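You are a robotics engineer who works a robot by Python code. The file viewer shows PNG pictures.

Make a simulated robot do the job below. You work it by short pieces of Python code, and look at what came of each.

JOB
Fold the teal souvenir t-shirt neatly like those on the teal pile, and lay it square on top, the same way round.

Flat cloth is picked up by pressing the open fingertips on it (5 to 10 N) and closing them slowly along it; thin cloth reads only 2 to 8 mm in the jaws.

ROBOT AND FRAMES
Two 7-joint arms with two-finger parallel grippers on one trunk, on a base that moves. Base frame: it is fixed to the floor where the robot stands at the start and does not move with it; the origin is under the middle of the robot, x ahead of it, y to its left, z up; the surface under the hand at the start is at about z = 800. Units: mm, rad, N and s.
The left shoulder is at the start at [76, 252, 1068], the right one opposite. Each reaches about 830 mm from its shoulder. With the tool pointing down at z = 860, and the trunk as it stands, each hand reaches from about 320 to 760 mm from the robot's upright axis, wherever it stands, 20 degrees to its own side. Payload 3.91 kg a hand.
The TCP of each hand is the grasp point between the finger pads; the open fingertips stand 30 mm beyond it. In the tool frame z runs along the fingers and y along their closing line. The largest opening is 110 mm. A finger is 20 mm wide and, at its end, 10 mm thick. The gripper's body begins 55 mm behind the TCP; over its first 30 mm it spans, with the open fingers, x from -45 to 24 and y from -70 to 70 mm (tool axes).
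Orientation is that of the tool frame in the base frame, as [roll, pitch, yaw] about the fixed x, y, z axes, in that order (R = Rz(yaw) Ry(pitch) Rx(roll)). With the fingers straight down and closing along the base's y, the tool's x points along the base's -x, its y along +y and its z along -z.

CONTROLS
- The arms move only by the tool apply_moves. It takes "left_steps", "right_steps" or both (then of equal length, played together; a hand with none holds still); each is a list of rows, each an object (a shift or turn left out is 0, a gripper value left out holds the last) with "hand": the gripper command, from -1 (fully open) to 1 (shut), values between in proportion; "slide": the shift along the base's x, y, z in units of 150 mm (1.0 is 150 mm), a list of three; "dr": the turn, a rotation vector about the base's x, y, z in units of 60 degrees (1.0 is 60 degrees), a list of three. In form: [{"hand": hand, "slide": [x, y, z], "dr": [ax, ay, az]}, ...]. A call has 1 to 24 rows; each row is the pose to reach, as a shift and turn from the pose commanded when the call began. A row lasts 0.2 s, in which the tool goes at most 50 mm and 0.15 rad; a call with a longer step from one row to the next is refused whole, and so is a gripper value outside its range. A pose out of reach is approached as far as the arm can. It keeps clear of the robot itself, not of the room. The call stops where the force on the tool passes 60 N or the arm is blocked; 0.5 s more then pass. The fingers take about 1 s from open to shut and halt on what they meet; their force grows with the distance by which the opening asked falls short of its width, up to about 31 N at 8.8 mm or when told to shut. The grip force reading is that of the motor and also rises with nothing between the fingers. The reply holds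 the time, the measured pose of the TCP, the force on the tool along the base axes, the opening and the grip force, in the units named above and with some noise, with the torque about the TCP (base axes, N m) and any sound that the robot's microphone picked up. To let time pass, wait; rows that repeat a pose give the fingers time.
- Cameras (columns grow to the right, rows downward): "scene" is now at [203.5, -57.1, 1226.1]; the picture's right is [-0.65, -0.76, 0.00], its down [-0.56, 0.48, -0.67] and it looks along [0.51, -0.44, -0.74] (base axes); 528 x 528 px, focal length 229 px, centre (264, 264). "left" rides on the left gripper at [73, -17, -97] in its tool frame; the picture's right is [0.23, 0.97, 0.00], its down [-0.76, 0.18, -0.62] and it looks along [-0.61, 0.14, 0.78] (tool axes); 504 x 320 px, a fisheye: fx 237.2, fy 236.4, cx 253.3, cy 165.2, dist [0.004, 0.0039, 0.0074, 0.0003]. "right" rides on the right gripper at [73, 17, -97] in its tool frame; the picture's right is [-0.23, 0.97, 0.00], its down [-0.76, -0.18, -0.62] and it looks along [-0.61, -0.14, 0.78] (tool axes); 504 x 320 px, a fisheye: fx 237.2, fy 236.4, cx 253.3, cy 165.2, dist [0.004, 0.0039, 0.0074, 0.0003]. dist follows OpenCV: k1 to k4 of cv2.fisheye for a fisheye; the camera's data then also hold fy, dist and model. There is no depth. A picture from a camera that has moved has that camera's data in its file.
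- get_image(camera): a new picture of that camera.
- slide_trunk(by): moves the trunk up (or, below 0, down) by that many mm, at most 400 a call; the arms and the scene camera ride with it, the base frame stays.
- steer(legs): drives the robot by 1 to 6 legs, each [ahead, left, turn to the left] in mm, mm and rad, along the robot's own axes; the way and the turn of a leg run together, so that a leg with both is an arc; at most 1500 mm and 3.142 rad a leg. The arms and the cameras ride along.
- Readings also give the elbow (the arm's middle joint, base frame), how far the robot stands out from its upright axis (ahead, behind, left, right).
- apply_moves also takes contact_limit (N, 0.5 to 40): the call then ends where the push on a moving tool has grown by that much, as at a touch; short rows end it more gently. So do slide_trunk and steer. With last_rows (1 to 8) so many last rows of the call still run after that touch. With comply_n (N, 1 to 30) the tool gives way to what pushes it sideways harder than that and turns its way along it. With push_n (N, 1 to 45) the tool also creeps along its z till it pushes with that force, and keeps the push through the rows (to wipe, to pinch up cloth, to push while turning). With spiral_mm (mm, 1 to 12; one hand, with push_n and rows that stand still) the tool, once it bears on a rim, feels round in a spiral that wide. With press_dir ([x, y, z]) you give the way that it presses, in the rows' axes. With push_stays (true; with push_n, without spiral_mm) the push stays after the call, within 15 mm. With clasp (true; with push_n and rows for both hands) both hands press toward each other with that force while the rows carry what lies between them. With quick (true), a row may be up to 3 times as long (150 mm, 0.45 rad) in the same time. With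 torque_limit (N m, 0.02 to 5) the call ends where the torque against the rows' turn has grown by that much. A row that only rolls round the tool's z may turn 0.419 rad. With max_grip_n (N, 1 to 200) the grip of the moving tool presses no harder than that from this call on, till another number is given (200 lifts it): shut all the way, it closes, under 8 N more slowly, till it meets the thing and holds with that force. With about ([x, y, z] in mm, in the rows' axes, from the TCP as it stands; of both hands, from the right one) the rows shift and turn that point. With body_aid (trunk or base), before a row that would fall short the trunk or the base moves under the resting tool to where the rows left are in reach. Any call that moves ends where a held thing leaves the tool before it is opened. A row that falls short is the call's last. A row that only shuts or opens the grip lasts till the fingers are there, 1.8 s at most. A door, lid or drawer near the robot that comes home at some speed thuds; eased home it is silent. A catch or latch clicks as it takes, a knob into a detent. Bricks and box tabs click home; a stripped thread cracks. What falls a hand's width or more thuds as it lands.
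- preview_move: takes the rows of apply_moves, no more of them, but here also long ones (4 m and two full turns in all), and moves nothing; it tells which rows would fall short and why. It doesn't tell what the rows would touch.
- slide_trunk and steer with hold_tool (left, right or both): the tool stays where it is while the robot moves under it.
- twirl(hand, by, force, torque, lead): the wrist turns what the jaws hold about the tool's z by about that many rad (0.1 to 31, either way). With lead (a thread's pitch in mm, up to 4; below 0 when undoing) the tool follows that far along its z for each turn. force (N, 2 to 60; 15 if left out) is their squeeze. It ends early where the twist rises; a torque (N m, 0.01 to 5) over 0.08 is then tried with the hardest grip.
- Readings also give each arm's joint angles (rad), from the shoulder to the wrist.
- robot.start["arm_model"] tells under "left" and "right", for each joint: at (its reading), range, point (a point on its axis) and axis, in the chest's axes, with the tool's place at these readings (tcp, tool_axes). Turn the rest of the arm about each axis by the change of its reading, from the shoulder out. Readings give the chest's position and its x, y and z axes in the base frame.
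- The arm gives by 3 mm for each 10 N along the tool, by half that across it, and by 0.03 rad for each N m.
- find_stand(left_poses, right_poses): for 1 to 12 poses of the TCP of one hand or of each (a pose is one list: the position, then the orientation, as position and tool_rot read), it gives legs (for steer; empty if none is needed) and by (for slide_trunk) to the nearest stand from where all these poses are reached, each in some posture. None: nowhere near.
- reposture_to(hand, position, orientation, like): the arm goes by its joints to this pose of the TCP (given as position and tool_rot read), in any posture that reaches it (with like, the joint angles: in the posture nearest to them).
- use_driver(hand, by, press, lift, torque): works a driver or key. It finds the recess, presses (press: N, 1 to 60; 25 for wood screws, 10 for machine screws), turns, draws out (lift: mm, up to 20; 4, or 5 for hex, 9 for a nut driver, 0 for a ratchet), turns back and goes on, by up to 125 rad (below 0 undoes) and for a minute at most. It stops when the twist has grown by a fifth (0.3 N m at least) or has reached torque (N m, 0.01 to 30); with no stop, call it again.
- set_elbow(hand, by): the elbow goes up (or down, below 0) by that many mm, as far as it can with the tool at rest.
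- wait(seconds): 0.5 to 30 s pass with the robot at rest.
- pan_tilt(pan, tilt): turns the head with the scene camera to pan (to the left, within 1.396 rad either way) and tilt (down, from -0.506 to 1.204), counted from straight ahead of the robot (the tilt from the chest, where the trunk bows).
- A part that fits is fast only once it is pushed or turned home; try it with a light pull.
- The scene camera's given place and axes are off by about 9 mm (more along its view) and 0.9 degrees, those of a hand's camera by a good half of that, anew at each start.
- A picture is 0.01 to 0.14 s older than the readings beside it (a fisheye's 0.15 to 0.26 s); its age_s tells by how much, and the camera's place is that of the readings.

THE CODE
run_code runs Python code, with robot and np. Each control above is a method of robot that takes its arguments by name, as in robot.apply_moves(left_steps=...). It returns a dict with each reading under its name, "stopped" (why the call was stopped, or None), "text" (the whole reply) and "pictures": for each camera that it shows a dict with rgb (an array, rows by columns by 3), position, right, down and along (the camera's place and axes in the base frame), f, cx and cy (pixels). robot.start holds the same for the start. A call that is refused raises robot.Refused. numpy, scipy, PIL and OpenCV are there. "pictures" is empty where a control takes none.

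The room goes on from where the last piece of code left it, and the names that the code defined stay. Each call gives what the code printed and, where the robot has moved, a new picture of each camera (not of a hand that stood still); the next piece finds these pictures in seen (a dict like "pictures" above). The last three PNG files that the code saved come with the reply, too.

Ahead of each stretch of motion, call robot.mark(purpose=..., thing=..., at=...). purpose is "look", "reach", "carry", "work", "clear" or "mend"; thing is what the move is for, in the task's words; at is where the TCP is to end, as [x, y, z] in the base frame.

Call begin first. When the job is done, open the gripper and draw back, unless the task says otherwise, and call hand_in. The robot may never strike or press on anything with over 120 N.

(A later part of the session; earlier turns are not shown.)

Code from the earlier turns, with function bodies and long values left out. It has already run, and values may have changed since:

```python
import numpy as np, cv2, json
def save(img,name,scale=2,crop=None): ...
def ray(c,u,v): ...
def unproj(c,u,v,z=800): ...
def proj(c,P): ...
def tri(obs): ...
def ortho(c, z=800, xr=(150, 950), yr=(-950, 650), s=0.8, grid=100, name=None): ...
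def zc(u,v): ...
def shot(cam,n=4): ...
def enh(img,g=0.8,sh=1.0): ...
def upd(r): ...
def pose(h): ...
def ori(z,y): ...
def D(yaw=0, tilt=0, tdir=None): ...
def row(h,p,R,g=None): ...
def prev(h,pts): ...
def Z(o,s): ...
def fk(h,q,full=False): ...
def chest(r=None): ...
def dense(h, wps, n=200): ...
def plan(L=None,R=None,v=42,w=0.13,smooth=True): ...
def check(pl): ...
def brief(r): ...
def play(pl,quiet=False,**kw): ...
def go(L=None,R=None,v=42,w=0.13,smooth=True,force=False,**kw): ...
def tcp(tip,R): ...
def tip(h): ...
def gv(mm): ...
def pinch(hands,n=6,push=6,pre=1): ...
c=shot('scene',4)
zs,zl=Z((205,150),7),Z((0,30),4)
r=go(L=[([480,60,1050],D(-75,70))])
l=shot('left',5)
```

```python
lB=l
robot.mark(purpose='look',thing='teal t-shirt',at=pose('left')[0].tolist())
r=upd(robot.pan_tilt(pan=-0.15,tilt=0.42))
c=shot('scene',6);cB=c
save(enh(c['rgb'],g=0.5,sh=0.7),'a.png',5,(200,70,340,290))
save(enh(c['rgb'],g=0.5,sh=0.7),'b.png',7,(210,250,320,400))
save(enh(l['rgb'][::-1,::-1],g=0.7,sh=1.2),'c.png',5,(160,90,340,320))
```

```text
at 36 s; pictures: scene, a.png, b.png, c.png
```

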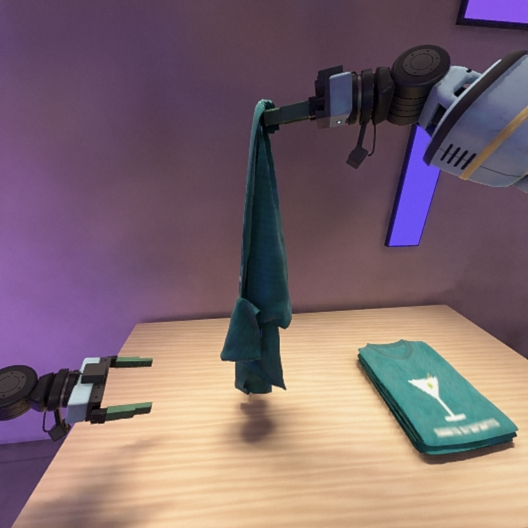

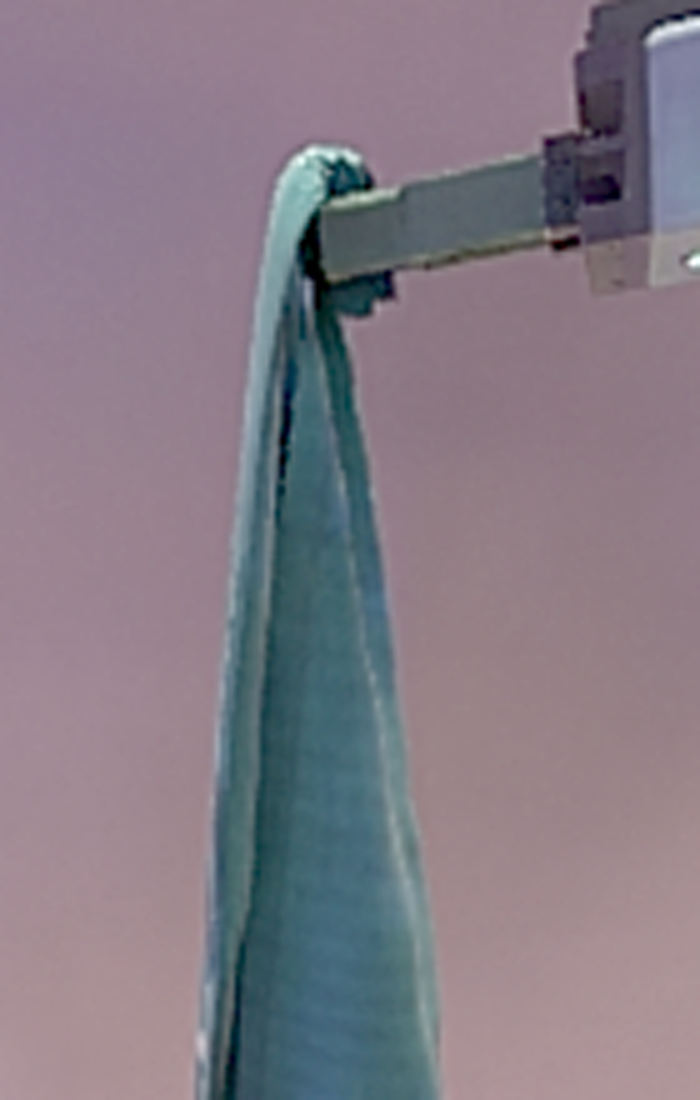

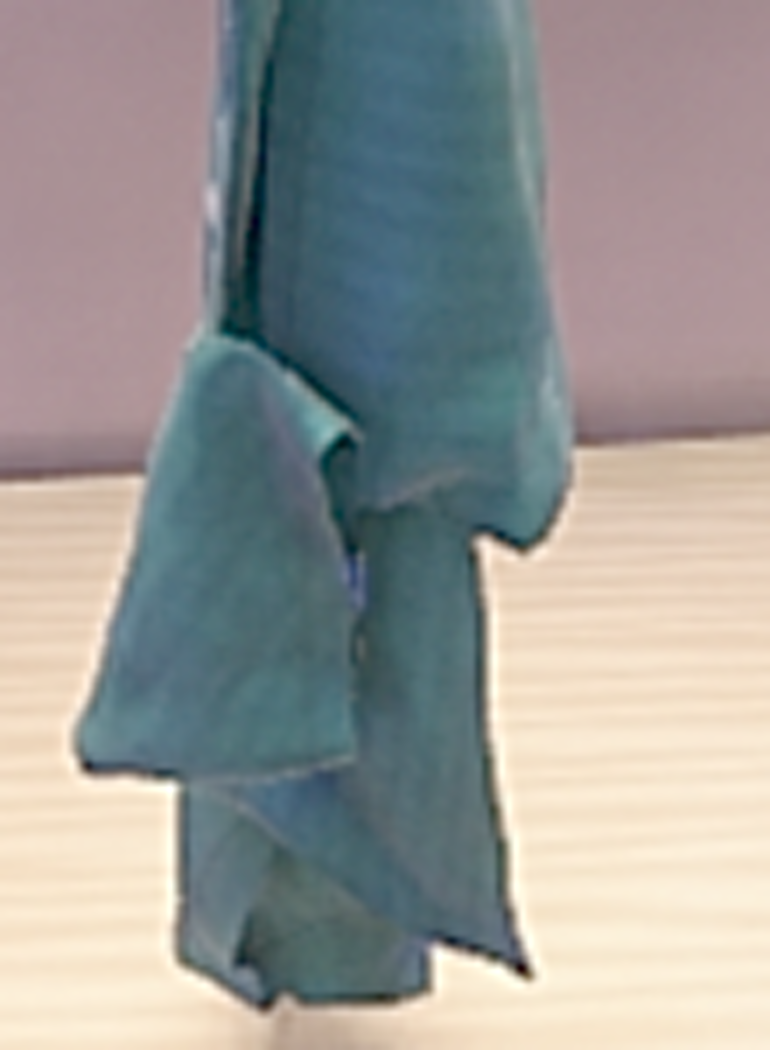

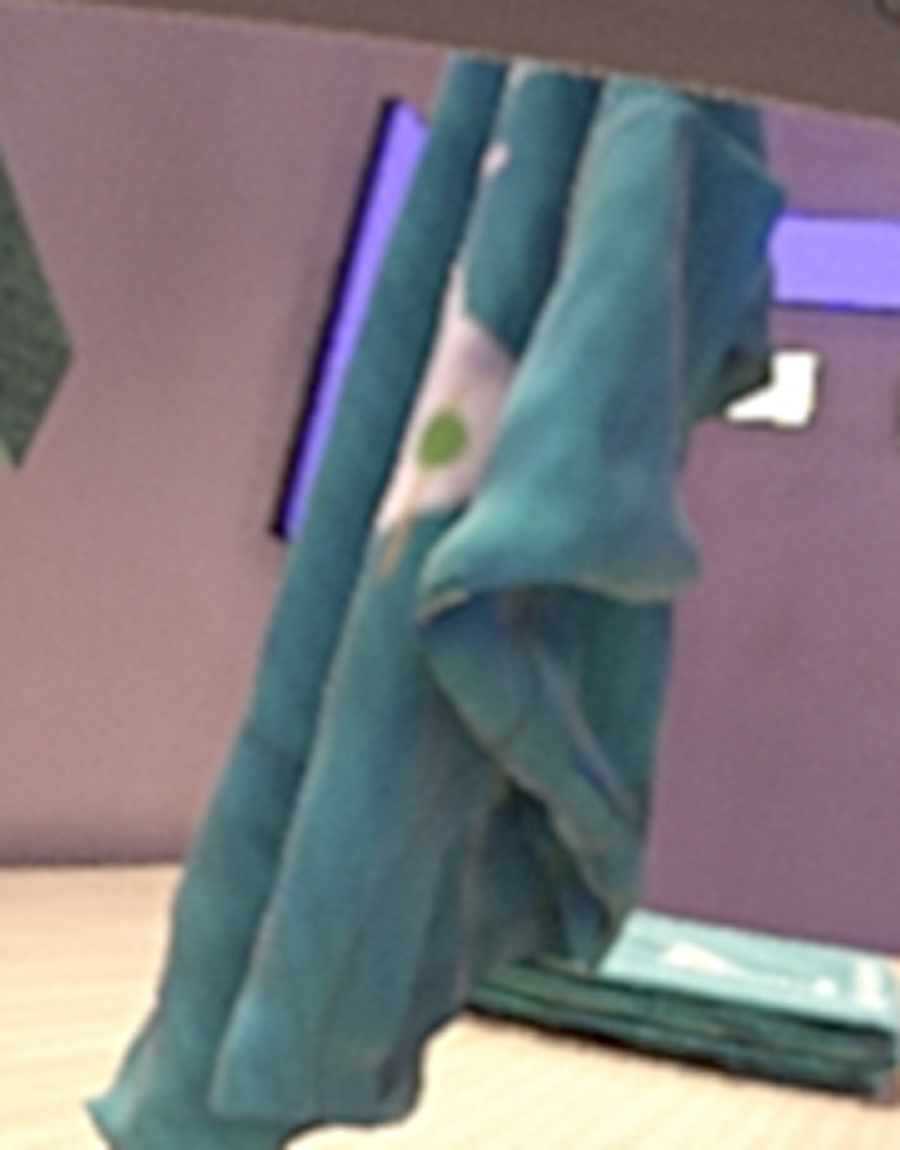

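```python
zs=Z((210,250),7)
def ZF(o,s):
    f=Z(o,s)
    return lambda u,v:(503-f(u,v)[0],319-f(u,v)[1])
zl=ZF((160,90),5)
for n,a,b in (('cuff top',(352,762),(697,582)),('bend',(80,755),(424,605)),('armpit',(205,340),(655,92)),('cuff low',(358,437),(783,200)),('neck',(530,975),(605,965)),('hemB',(525,548),(770,385)),('low',(265,1008),(215,1105))):
    print(n,tri([(cB,*zs(*a)),(lB,*zl(*b))]))
```

```text
cuff top (array([ 494.1, -205.2, 1064.9]), array([2., 2.]))
bend (array([ 544.8, -115.1, 1033.9]), array([1.2, 1.2]))
armpit (array([ 522.5, -164.5, 1214. ]), array([2.2, 2.2]))
cuff low (array([ 483.2, -206.2, 1200.1]), array([0.8, 0.8]))
neck (array([ 511.5, -273.3,  926.5]), array([3.9, 3.9]))
hemB (array([ 487.3, -257.6, 1149.5]), array([2.4, 2.4]))
low (array([ 589.5, -175.6,  853.3]), array([14.1, 14.1]))
at 36 s; pictures: none, as the robot has not moved
```

```python
RR=D(12,82);RL=D(-8,85)
robot.mark(purpose='reach',thing='cuff of the teal t-shirt',at=[415,-165,1075])
pl=plan(L=[([410,-20,1065],D(-40,78),gv(80)),([410,-165,1075],RL,gv(60))],R=[(tcp([556,-235,1545],D(40,82)),D(40,82)),(tcp([560,-245,1545],RR),RR)],w=0.1)
print(check(pl))
```

```text
12 rows: every row is in reach
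at 36 s; pictures: scene
```

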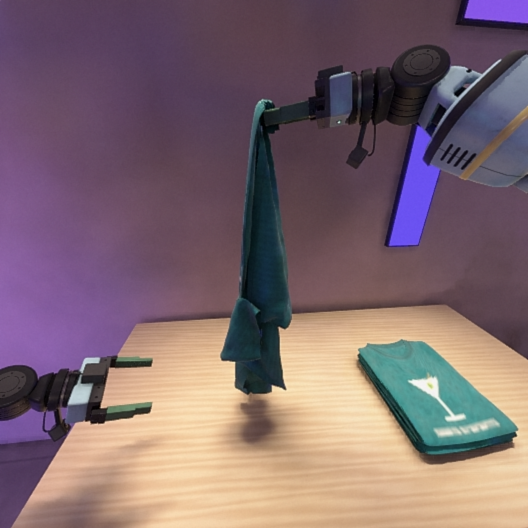

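```python
r=play(pl);upd(robot.wait(seconds=2))
c=shot('scene',5);l=shot('left',5)
save(enh(c['rgb'],g=0.5,sh=0.7),'b.png',6,(200,250,350,420))
save(enh(l['rgb'][::-1,::-1],g=0.6,sh=1.0),'c.png',3)
```

```text
t 40.0 stopped: None chest [-15.0, -140.3, 1260.6] ["left joints allow a turn about the tool's z of: [5.585, 0.0]", "right joints allow a turn about the tool's z of: [1.92, -4.014]"]
left: p=[410.1, -165.5, 1074.9] z=[ 0.99 -0.14 -0.09] y=[ 0.14  0.99 -0.  ] F=[-0.2, -1.1, -0.1] gap=60.1 gf=0.0 q=[0.31, -0.0, -0.93, 2.1, -0.88, -1.1, 0.78] el=[83.0, 86.0, 934.0]
right: p=[531.4, -252.6, 1549.5] z=[ 0.96  0.23 -0.14] y=[-0.24  0.97  0.  ] F=[-0.3, 1.3, 1.0] gap=5.0 gf=31.1 q=[-0.7, 2.56, 1.58, 1.65, 1.06, -1.05, 1.09] el=[221.0, -551.0, 1456.0]
at 50 s; pictures: scene, right, left, b.png, c.png
```

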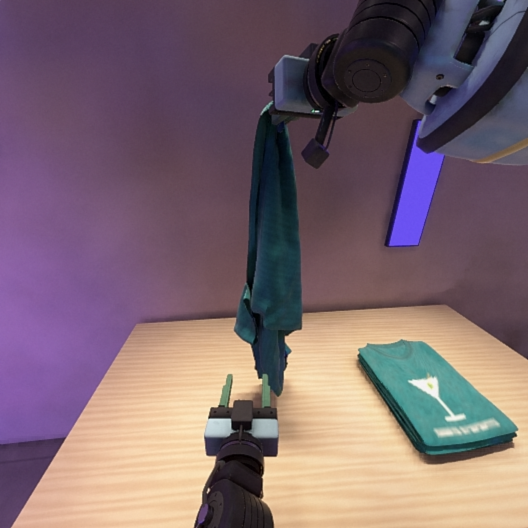

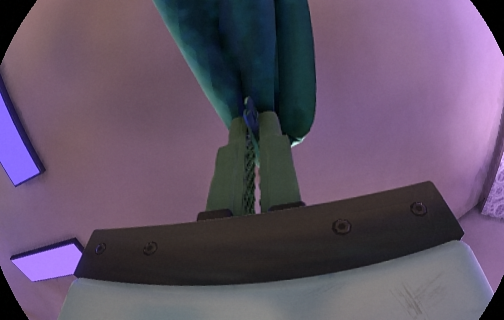

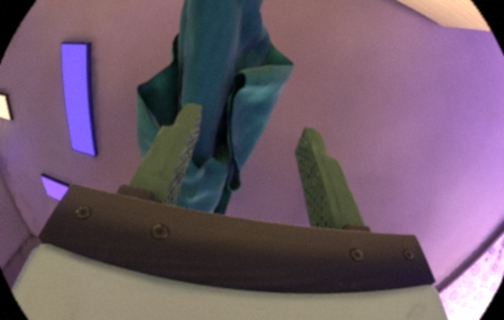

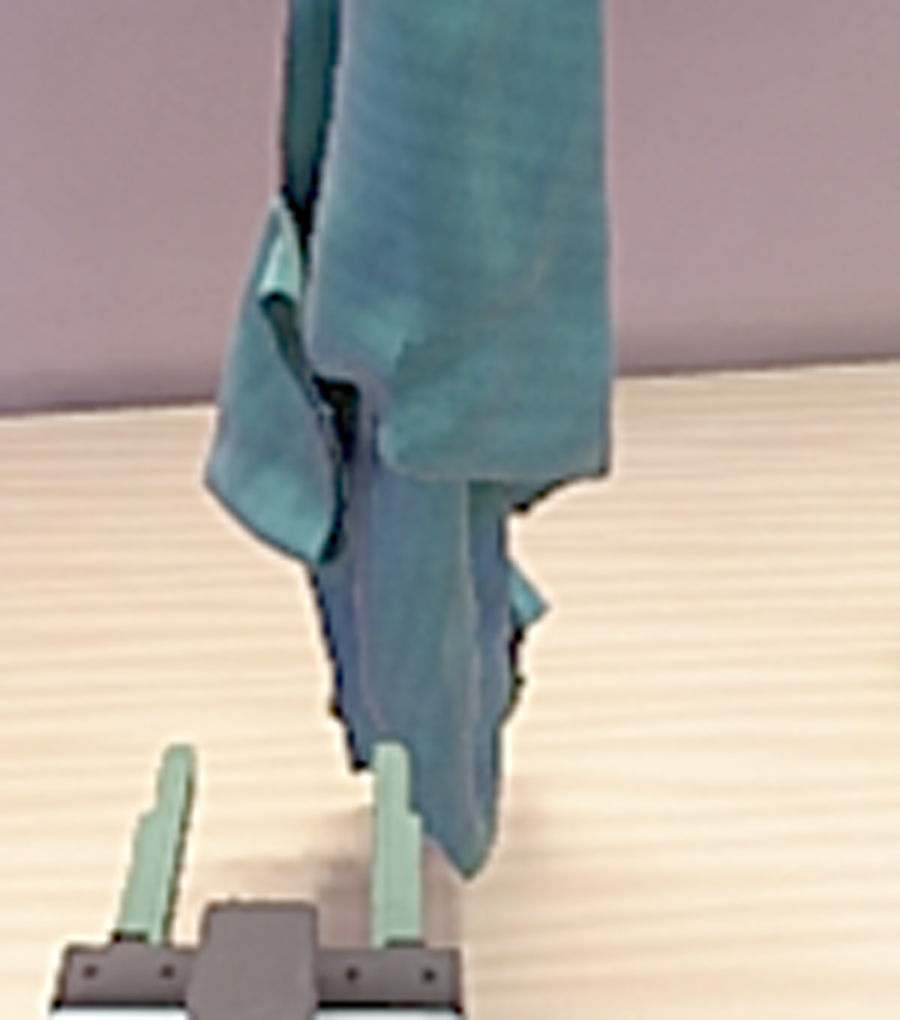

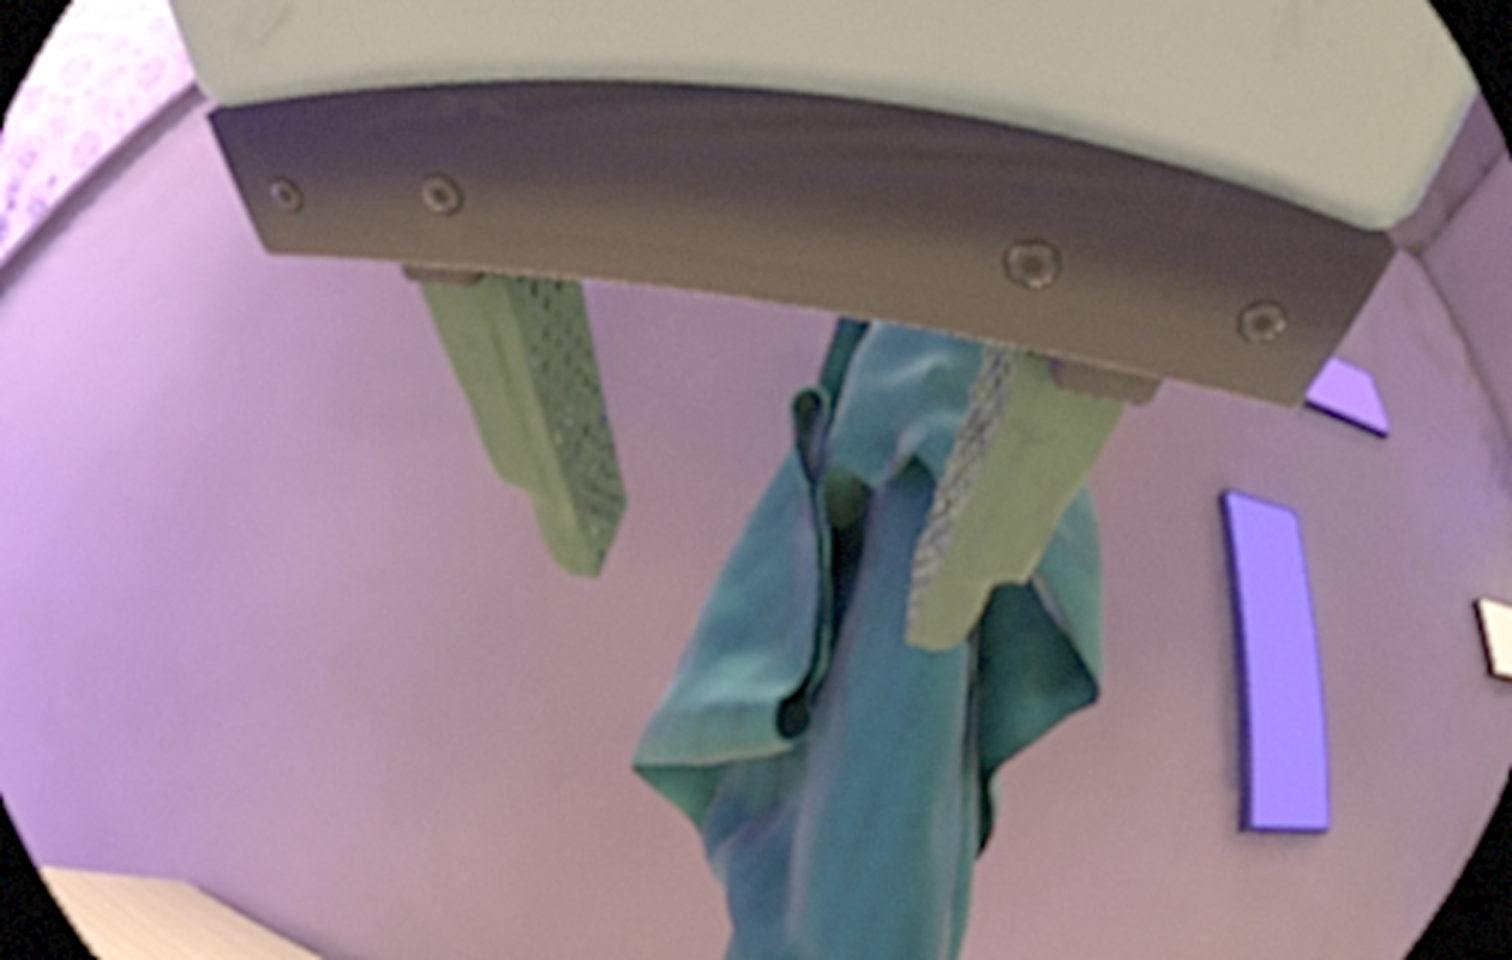

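```python
cC,lC=c,l
zs=Z((200,250),6);zl=ZF((0,0),3)
for n,a,b in (('cuff top',(320,562),(792,738)),('bend',(206,480),(635,767)),('cuff low',(278,292),(807,392)),('cuff mid',(338,470),(826,640)),('hem',(390,465),(912,458)),('hemB',(608,472),(1097,695))):
    print(n,tri([(cC,*zs(*a)),(lC,*zl(*b))]))
print(pose('left')[0],tip('left'))
# check of the cameras with the known fingertips
p,R=pose('left');M=R.as_matrix()
for sgn in(1,-1):
    P=p+M@np.array([0,sgn*35,30]);print(sgn,(proj(cC,P)-[200,250])*6,([503,319]-proj(lC,P))*3)
```

```text
cuff top (array([ 550. , -198.2, 1060.8]), array([3.2, 3.2]))
bend (array([ 626.5, -148.7, 1045.5]), array([1.4, 1.4]))
cuff low (array([ 538.9, -179.4, 1199.8]), array([1.9, 1.9]))
cuff mid (array([ 556.6, -205.5, 1101.8]), array([1.7, 1.7]))
hem (array([ 498.1, -215.8, 1150.8]), array([0., 0.]))
hemB (array([ 542.8, -314.1, 1097.8]), array([1.6, 1.6]))
[ 410.3 -165.9 1074.9] [ 439.87912451 -170.10430767 1072.17985472]
1 [172.52473919 780.53676281] [590.15315206 527.32617658]
-1 [383.233443   778.61529311] [914.20500877 591.76896404]
at 50 s; pictures: none, as the robot has not moved
```

```python
RL=D(10,86)
robot.mark(purpose='reach',thing='cuff of the teal t-shirt',at=tcp([572,-193,1073],RL).tolist())
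r=go(L=[(tcp([522,-203,1074],RL),RL,gv(34))],v=30)
c=shot('scene',4);l=shot('left',4)
save(enh(c['rgb'],g=0.5,sh=0.7),'b.png',7,(210,280,330,420))
save(enh(l['rgb'][::-1,::-1],g=0.6,sh=1.0),'c.png',3)
```

```text
t 54.2 stopped: None chest [-15.1, -140.5, 1260.7] ["left joints allow a turn about the tool's z of: [5.236, 0.0]"]
left: p=[492.3, -207.4, 1077.4] z=[ 0.98  0.17 -0.07] y=[-0.17  0.99 -0.  ] F=[-0.5, -1.2, -0.3] gap=33.7 gf=0.2 q=[0.69, -0.18, -1.05, 1.59, -1.0, -1.42, 1.14] el=[188.0, 28.0, 991.0]
right: p=[531.6, -252.9, 1549.4] z=[ 0.96  0.23 -0.14] y=[-0.24  0.97  0.  ] F=[0.1, 1.1, 0.8] gap=5.0 gf=30.9 q=[-0.7, 2.56, 1.58, 1.65, 1.06, -1.05, 1.09] el=[221.0, -551.0, 1457.0]
at 60 s; pictures: scene, left, b.png, c.png
```

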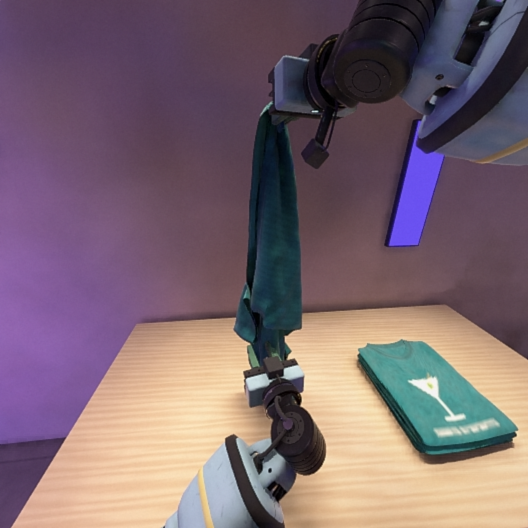

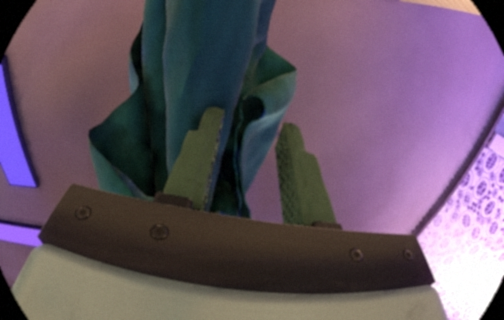

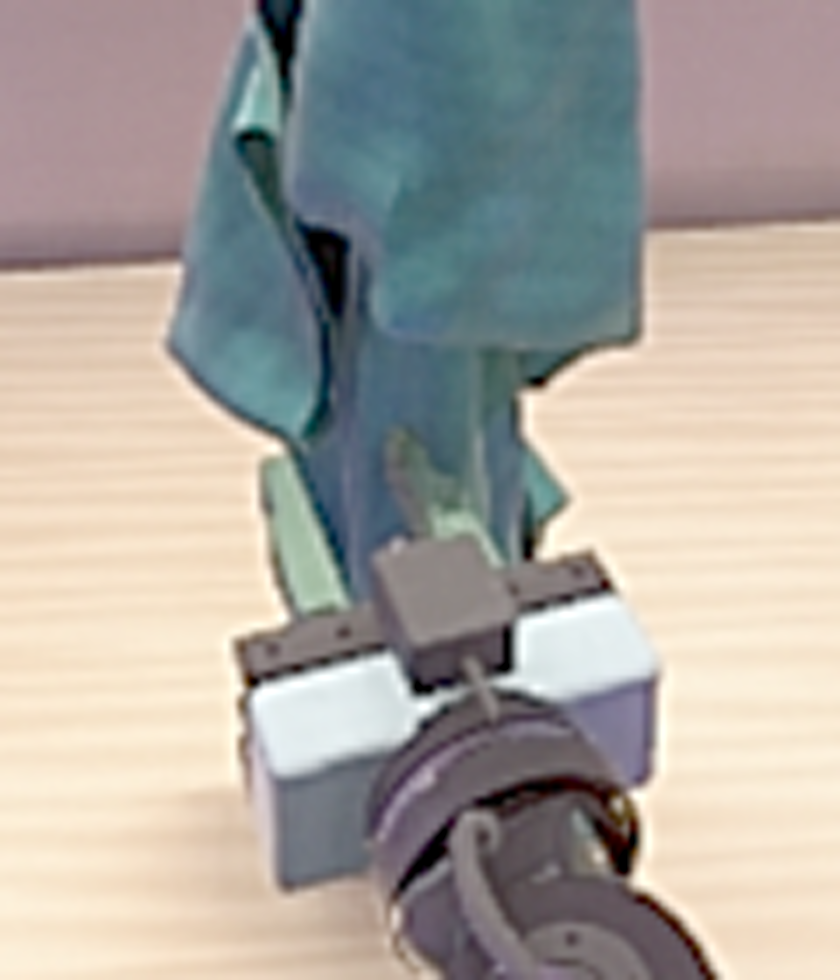

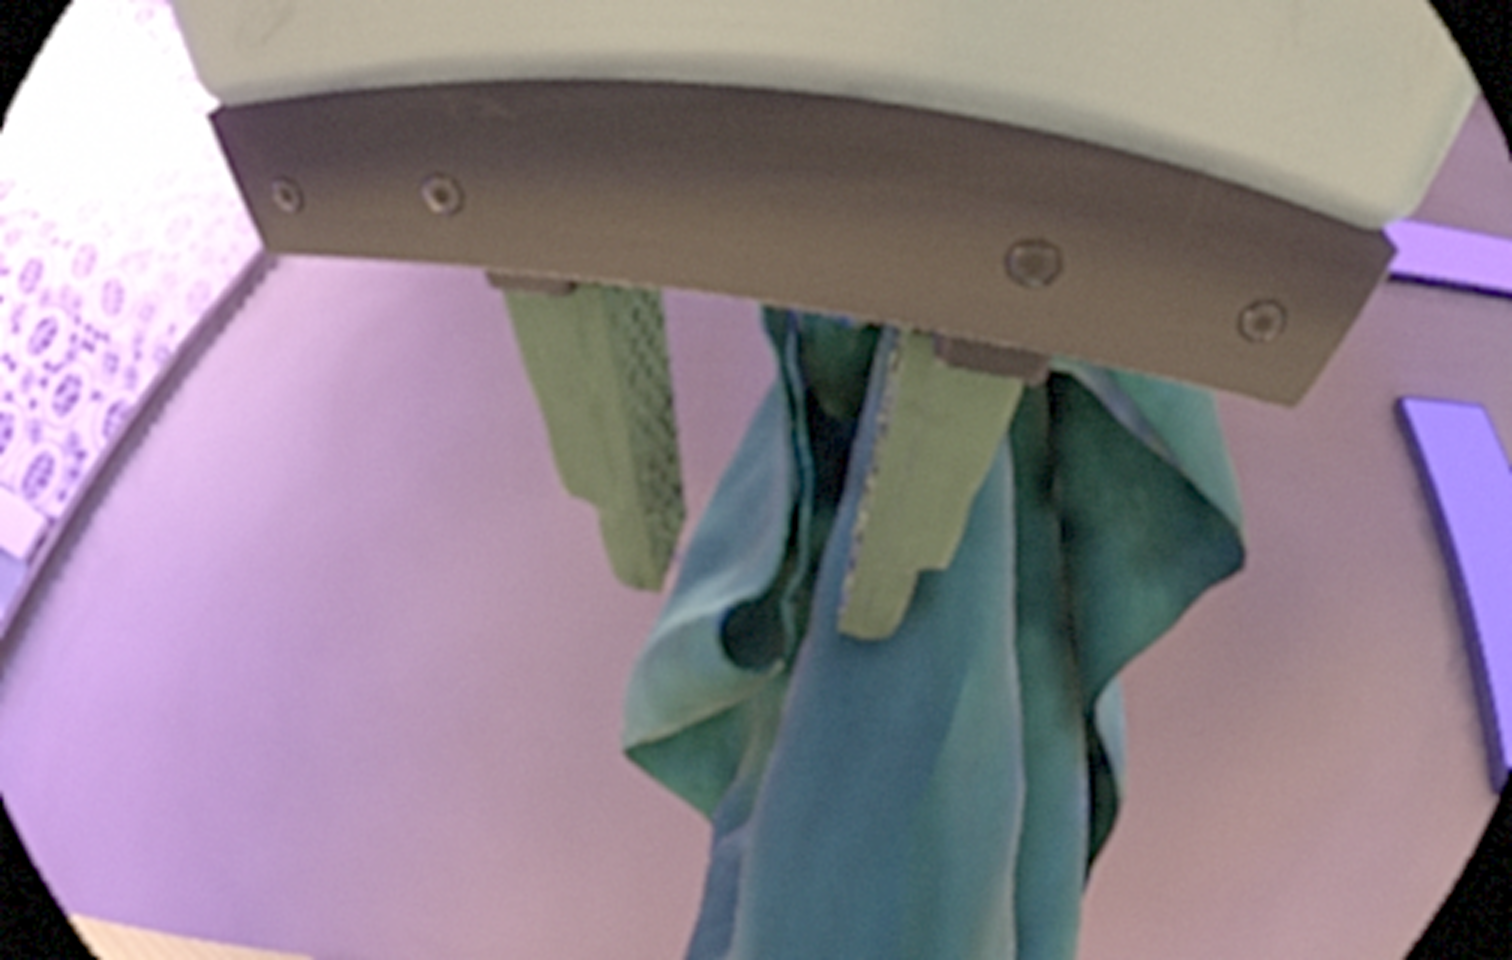

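```python
cD,lD=c,l
zsD=Z((210,280),7)
p,R=pose('left');M=R.as_matrix()
def rel(P): return (M.T@(np.array(P)-tip('left'))).round(1)
a=tri([(lC,*zl(792,738)),(lD,*zl(760,672))]);print('cuff bottom',a,rel(a[0]))
a=tri([(lC,*zl(792,718)),(lD,*zl(752,635)),(cD,*zsD(312,425))]);print('loop',a,rel(a[0]))
a=tri([(lC,*zl(635,767)),(lD,*zl(625,750))]);print('bend',a,rel(a[0]))
# vertical ridge of the body: intersect rays in plan view
def plan2(o):
    A=np.zeros((2,2));b=np.zeros(2)
    for c_,u,v in o:
        d=ray(c_,u,v)[:2];d/=np.linalg.norm(d);N=np.eye(2)-np.outer(d,d);A+=N;b+=N@np.array(c_['position'])[:2]
    return np.linalg.solve(A,b)
for nm,uv in (('ridge left edge',(795,680)),('cuff right',(792,640)),('cuff left',(720,635)),('ridge2',(1020,750))):
    d=ray(lD,*zl(*uv));o=np.array(lD['position'])
    print(nm,[ (o+d*(x-o[0])/d[0]).round().tolist() for x in (520,535,550,565)])
for nm,uv in (('ridge left edge',(350,450)),('ridge2',(475,450))):
    d=ray(cD,*zsD(*uv));o=np.array(cD['position'])
    print(nm,[ (o+d*(x-o[0])/d[0]).round().tolist() for x in (520,535,550,565)])
for sgn in(1,-1):
    P=p+M@np.array([10,sgn*17,30]);print(sgn,P.round(),(proj(cD,P)-[210,280])*7,([503,319]-proj(lD,P))*3)
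```

```text
cuff bottom (array([ 553.9, -202.1, 1061.9]), array([0.3, 0.3])) [11.4 -5.3 32.5]
loop (array([ 550.7, -199.1, 1069.1]), array([1.4, 1. , 0.9])) [ 4.4 -1.9 29.4]
bend (array([ 616.4, -148.1, 1045.5]), array([1.2, 1.2])) [ 22.9  37.1 104.3]
ridge left edge [[520.0, -218.0, 1051.0], [535.0, -215.0, 1055.0], [550.0, -212.0, 1060.0], [565.0, -209.0, 1065.0]]
cuff right [[520.0, -215.0, 1058.0], [535.0, -212.0, 1064.0], [550.0, -209.0, 1070.0], [565.0, -206.0, 1076.0]]
cuff left [[520.0, -201.0, 1057.0], [535.0, -196.0, 1063.0], [550.0, -191.0, 1069.0], [565.0, -186.0, 1074.0]]
ridge2 [[520.0, -260.0, 1043.0], [535.0, -262.0, 1046.0], [550.0, -264.0, 1050.0], [565.0, -266.0, 1054.0]]
ridge left edge [[520.0, -208.0, 1085.0], [535.0, -210.0, 1071.0], [550.0, -211.0, 1057.0], [565.0, -213.0, 1043.0]]
ridge2 [[520.0, -250.0, 1079.0], [535.0, -253.0, 1065.0], [550.0, -257.0, 1050.0], [565.0, -260.0, 1036.0]]
1 [ 518. -186. 1065.] [282.40017047 504.62109956] [655.12513217 583.32946395]
-1 [ 524. -219. 1065.] [379.3663726  480.05393976] [819.61048408 617.31198574]
at 60 s; pictures: none, as the robot has not moved
```

```python
RL=D(24,86)
r=go(L=[(tcp([541,-198.5,1073],RL),RL,gv(30)),(tcp([568,-186.5,1071],RL),RL)],v=14,w=0.1)
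c=shot('scene',3);l=shot('left',4)
save(enh(c['rgb'],g=0.5,sh=0.7),'b.png',7,(210,280,330,420))
save(enh(l['rgb'][::-1,::-1],g=0.6,sh=1.0),'c.png',3)
```

```text
t 67.6 stopped: None chest [-15.0, -140.7, 1260.8] ["left joints allow a turn about the tool's z of: [5.061, -0.349]"]
left: p=[541.3, -199.1, 1072.7] z=[ 0.91  0.41 -0.07] y=[-0.41  0.91 -0.  ] F=[-0.6, -1.0, 0.1] gap=30.8 gf=0.2 q=[0.98, -0.23, -1.21, 1.22, -0.8, -1.68, 1.41] el=[251.0, 8.0, 1057.0]
right: p=[531.8, -253.1, 1548.9] z=[ 0.96  0.23 -0.14] y=[-0.24  0.97  0.  ] F=[0.2, 1.5, 1.0] gap=5.0 gf=30.9 q=[-0.7, 2.56, 1.58, 1.65, 1.06, -1.05, 1.09] el=[221.0, -552.0, 1457.0]
at 73 s; pictures: scene, left, b.png, c.png
```

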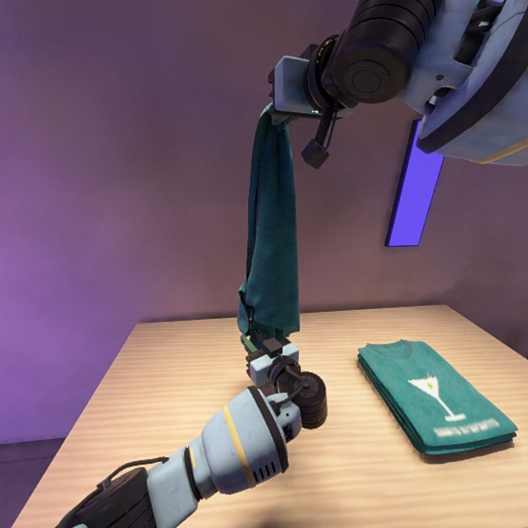

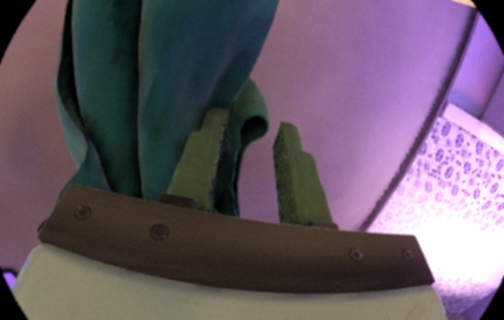

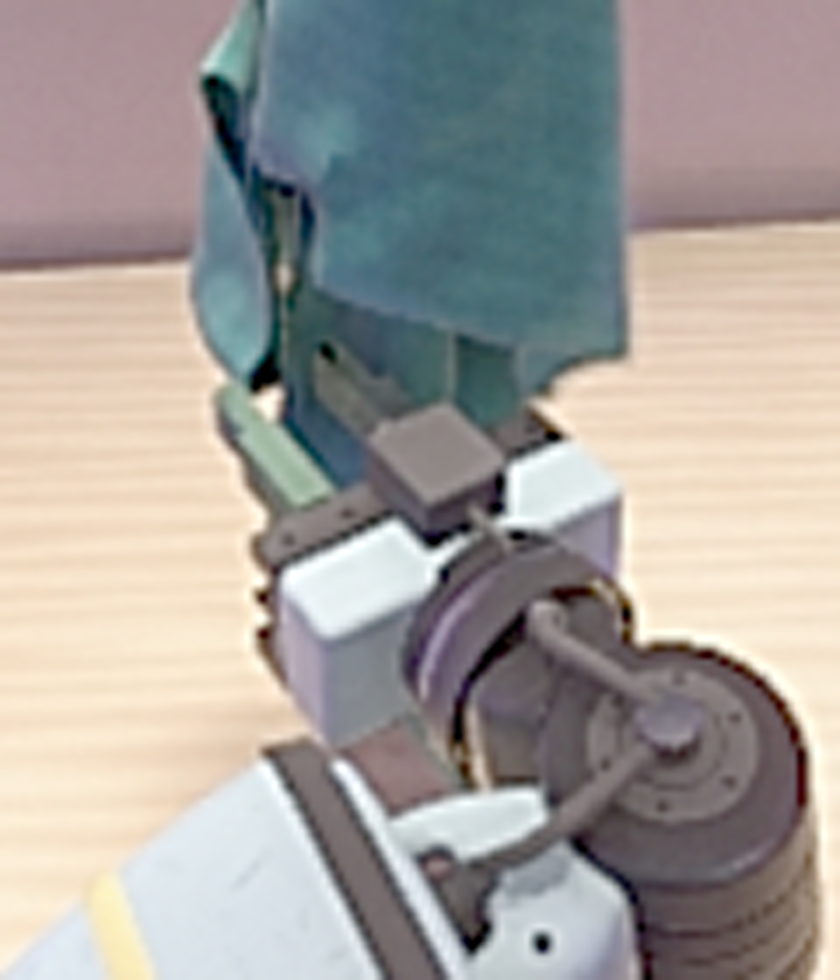

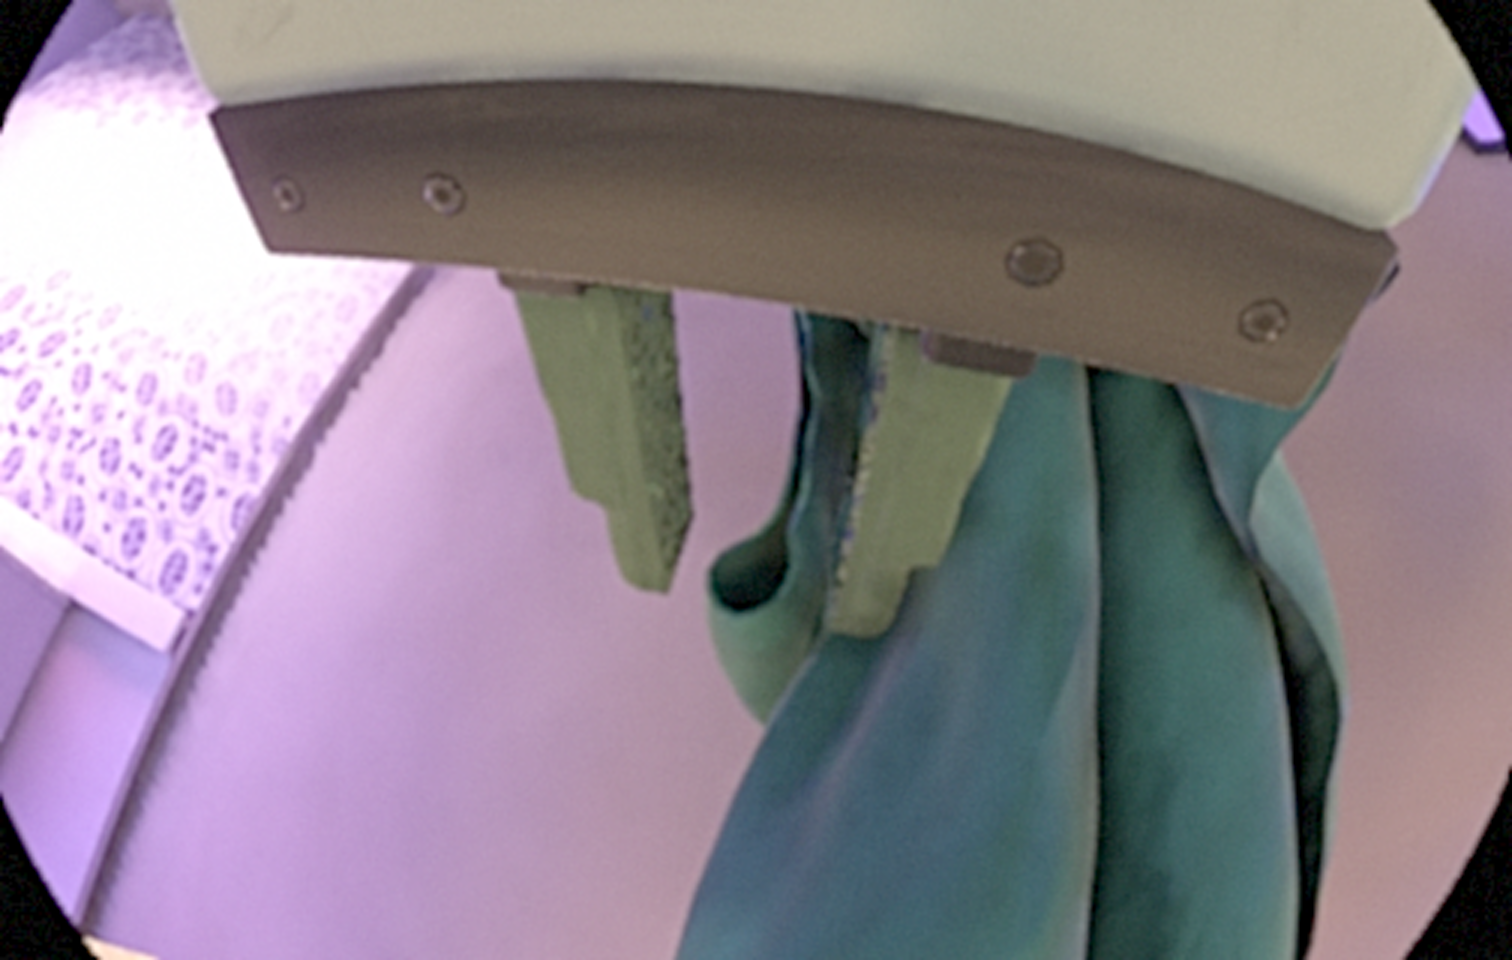

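```python
cE,lE=c,l
p,R=pose('left');M=R.as_matrix()
a=tri([(lE,*zl(742,610)),(cE,*zsD(258,392))]);print('cuff bottom',a,rel(a[0]))
a=tri([(lE,*zl(668,590)),(cE,*zsD(232,395))]);print('left tip',a,rel(a[0]))
a=tri([(lE,*zl(832,630)),(cE,*zsD(318,352))]);print('right tip',a,rel(a[0]))
for nm,uv in (('loop left',(710,578)),('loop right',(795,560)),('loop bottom',(742,610)),('fold edge',(822,640)),('fold edge2',(765,725)),('ltip',(668,592)),('ltip top',(692,518)),('rtip',(832,630))):
    d=M.T@ray(lE,*zl(*uv));o=rel(lE['position'])
    print(nm,[ (o+d*(x-o[2])/d[2]).round().tolist() for x in (-10,0,10,20)])
```

```text
cuff bottom (array([ 577.4, -181.8, 1063.6]), array([0.6, 0.6])) [ 6.4  1.  10.5]
left tip (array([ 571.5, -169.3, 1066. ]), array([2.9, 2.9])) [ 4.  14.8 10.1]
right tip (array([ 590. , -201.9, 1066.2]), array([3.4, 3.4])) [  3.6 -22.5  13.6]
loop left [[11.0, 5.0, -10.0], [6.0, 7.0, 0.0], [0.0, 9.0, 10.0], [-5.0, 11.0, 20.0]]
loop right [[3.0, -10.0, -10.0], [-3.0, -9.0, 0.0], [-9.0, -8.0, 10.0], [-14.0, -8.0, 20.0]]
loop bottom [[16.0, -2.0, -10.0], [11.0, -1.0, 0.0], [6.0, 0.0, 10.0], [2.0, 2.0, 20.0]]
fold edge [[19.0, -18.0, -10.0], [14.0, -18.0, 0.0], [10.0, -18.0, 10.0], [5.0, -18.0, 20.0]]
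fold edge2 [[37.0, -11.0, -10.0], [34.0, -11.0, 0.0], [31.0, -10.0, 10.0], [28.0, -10.0, 20.0]]
ltip [[16.0, 12.0, -10.0], [11.0, 15.0, 0.0], [6.0, 17.0, 10.0], [1.0, 20.0, 20.0]]
ltip top [[-2.0, 12.0, -10.0], [-8.0, 15.0, 0.0], [-14.0, 17.0, 10.0], [-21.0, 20.0, 20.0]]
rtip [[16.0, -19.0, -10.0], [12.0, -19.0, 0.0], [7.0, -19.0, 10.0], [2.0, -20.0, 20.0]]
at 73 s; pictures: none, as the robot has not moved
```

```python
t0=tip('left')
r=go(L=[(tcp(t0+M@np.array([0,7,32])+[0,0,3],RL),RL,gv(42))],v=12,w=0.1)
c=shot('scene',3);l=shot('left',4)
save(enh(c['rgb'],g=0.5,sh=0.7),'b.png',7,(210,280,330,420))
save(enh(l['rgb'][::-1,::-1],g=0.6,sh=1.0),'c.png',3)
```

```text
t 79.1 stopped: None chest [-15.1, -140.5, 1260.8] ["left joints allow a turn about the tool's z of: [5.236, -0.873]"]
left: p=[566.6, -178.4, 1073.6] z=[ 0.91  0.41 -0.07] y=[-0.41  0.91  0.  ] F=[-0.6, -1.2, -0.1] gap=41.9 gf=0.1 q=[1.0, -0.19, -1.17, 1.2, -0.78, -1.61, 1.42] el=[259.0, 20.0, 1060.0]
right: p=[531.7, -252.8, 1549.0] z=[ 0.96  0.23 -0.14] y=[-0.23  0.97  0.  ] F=[0.1, 1.4, 0.8] gap=5.0 gf=31.4 q=[-0.7, 2.56, 1.58, 1.65, 1.06, -1.05, 1.09] el=[221.0, -552.0, 1457.0]
at 81 s; pictures: scene, left, b.png, c.png
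```

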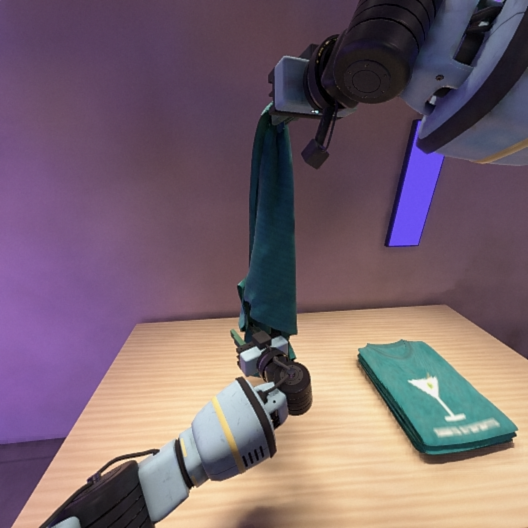

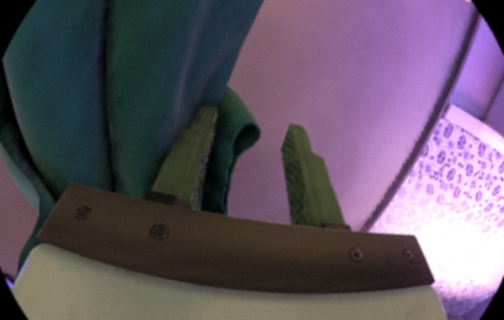

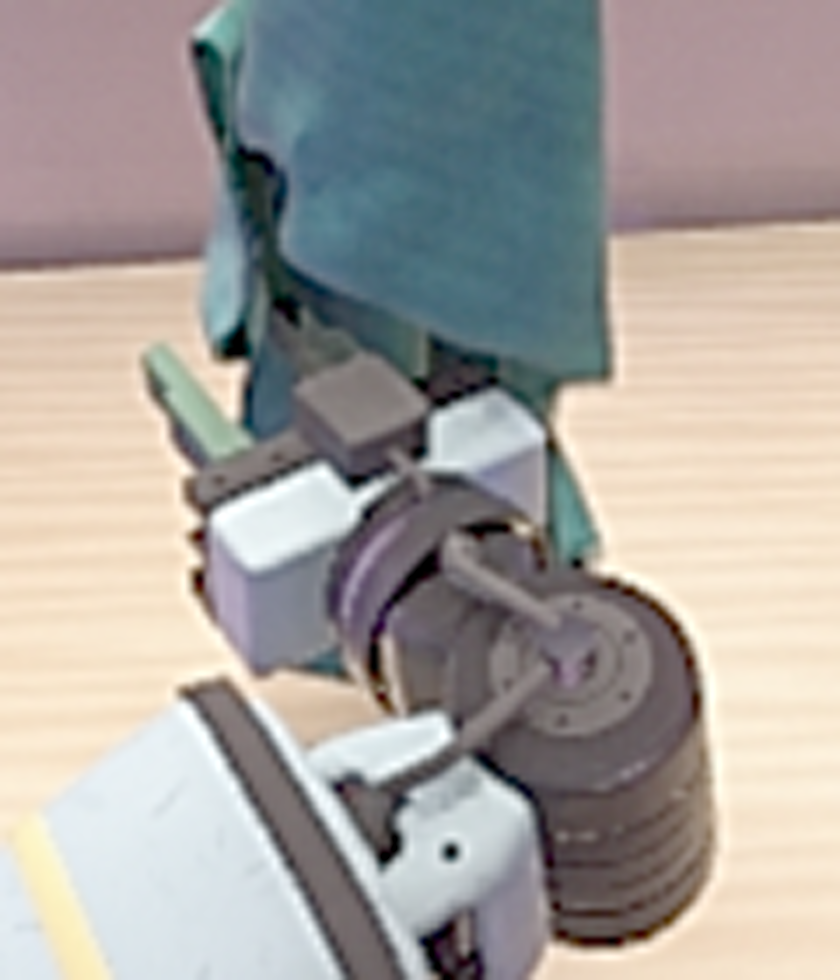

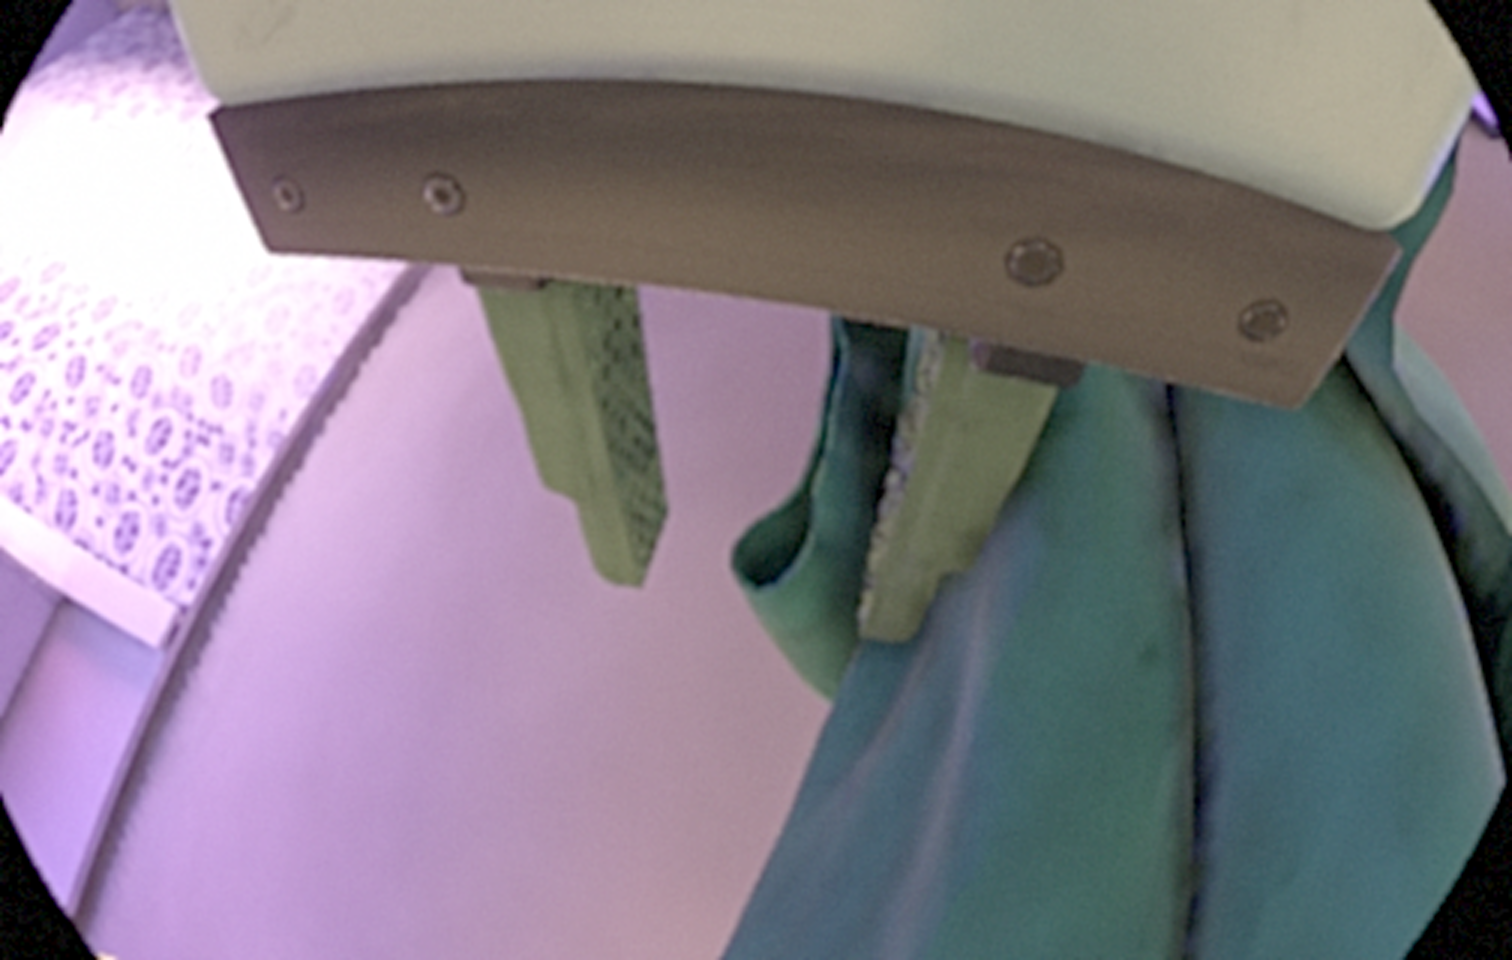

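```python
cF,lF=c,l
a=tri([(lF,*zl(762,588)),(cF,*zsD(230,358))]);print('cuff bottom',a,rel(a[0]))
a=tri([(lF,*zl(642,586)),(cF,*zsD(160,355))]);print('left tip',a,rel(a[0]))
a=tri([(lF,*zl(667,515)),(cF,*zsD(160,344))]);print('left tip top',a,rel(a[0]))
for nm,uv in (('loop left',(732,560)),('loop right',(808,530)),('loop bottom',(762,588))):
    d=M.T@ray(lF,*zl(*uv));o=rel(lF['position'])
    print(nm,[ (o+d*(x-o[2])/d[2]).round().tolist() for x in (-20,-10,0,10)])
```

```text
cuff bottom (array([ 594.4, -171.9, 1065.5]), array([0.4, 0.4])) [ 6.2 -5.5 -1.5]
left tip (array([ 595.7, -144.1, 1066.8]), array([3.1, 3.1])) [ 4.  19.3 11. ]
left tip top (array([ 588.6, -146.9, 1080.2]), array([0.1, 0.1])) [-8.8 19.7  2.5]
loop left [[12.0, -1.0, -20.0], [6.0, 1.0, -10.0], [1.0, 3.0, 0.0], [-5.0, 4.0, 10.0]]
loop right [[3.0, -13.0, -20.0], [-4.0, -12.0, -10.0], [-10.0, -12.0, 0.0], [-17.0, -11.0, 10.0]]
loop bottom [[16.0, -7.0, -20.0], [11.0, -6.0, -10.0], [6.0, -5.0, 0.0], [0.0, -4.0, 10.0]]
at 81 s; pictures: none, as the robot has not moved
```

```python
t0=tip('left')
r=go(L=[(tcp(t0+M@np.array([0,-4,38])+[0,0,7],RL),RL,gv(34))],v=13,w=0.1)
c=shot('scene',2);l=shot('left',3)
save(enh(c['rgb'],g=0.5,sh=0.7),'b.png',7,(210,280,330,420))
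save(enh(l['rgb'][::-1,::-1],g=0.6,sh=1.0),'c.png',3)
```

```text
t 82.6 stopped: None chest [-15.1, -140.5, 1260.8] ["left joints allow a turn about the tool's z of: [5.061, -1.047]"]
left: p=[603.4, -167.5, 1077.8] z=[ 0.91  0.4  -0.07] y=[-0.4   0.92  0.  ] F=[-0.7, -0.9, -0.1] gap=33.7 gf=0.0 q=[1.05, -0.2, -1.12, 1.09, -0.75, -1.51, 1.43] el=[269.0, 19.0, 1074.0]
right: p=[531.8, -252.8, 1549.0] z=[ 0.96  0.23 -0.14] y=[-0.23  0.97  0.  ] F=[0.1, 1.2, 0.8] gap=5.0 gf=31.4 q=[-0.7, 2.56, 1.58, 1.65, 1.06, -1.05, 1.09] el=[221.0, -552.0, 1457.0]
at 84 s; pictures: scene, left, b.png, c.png
```

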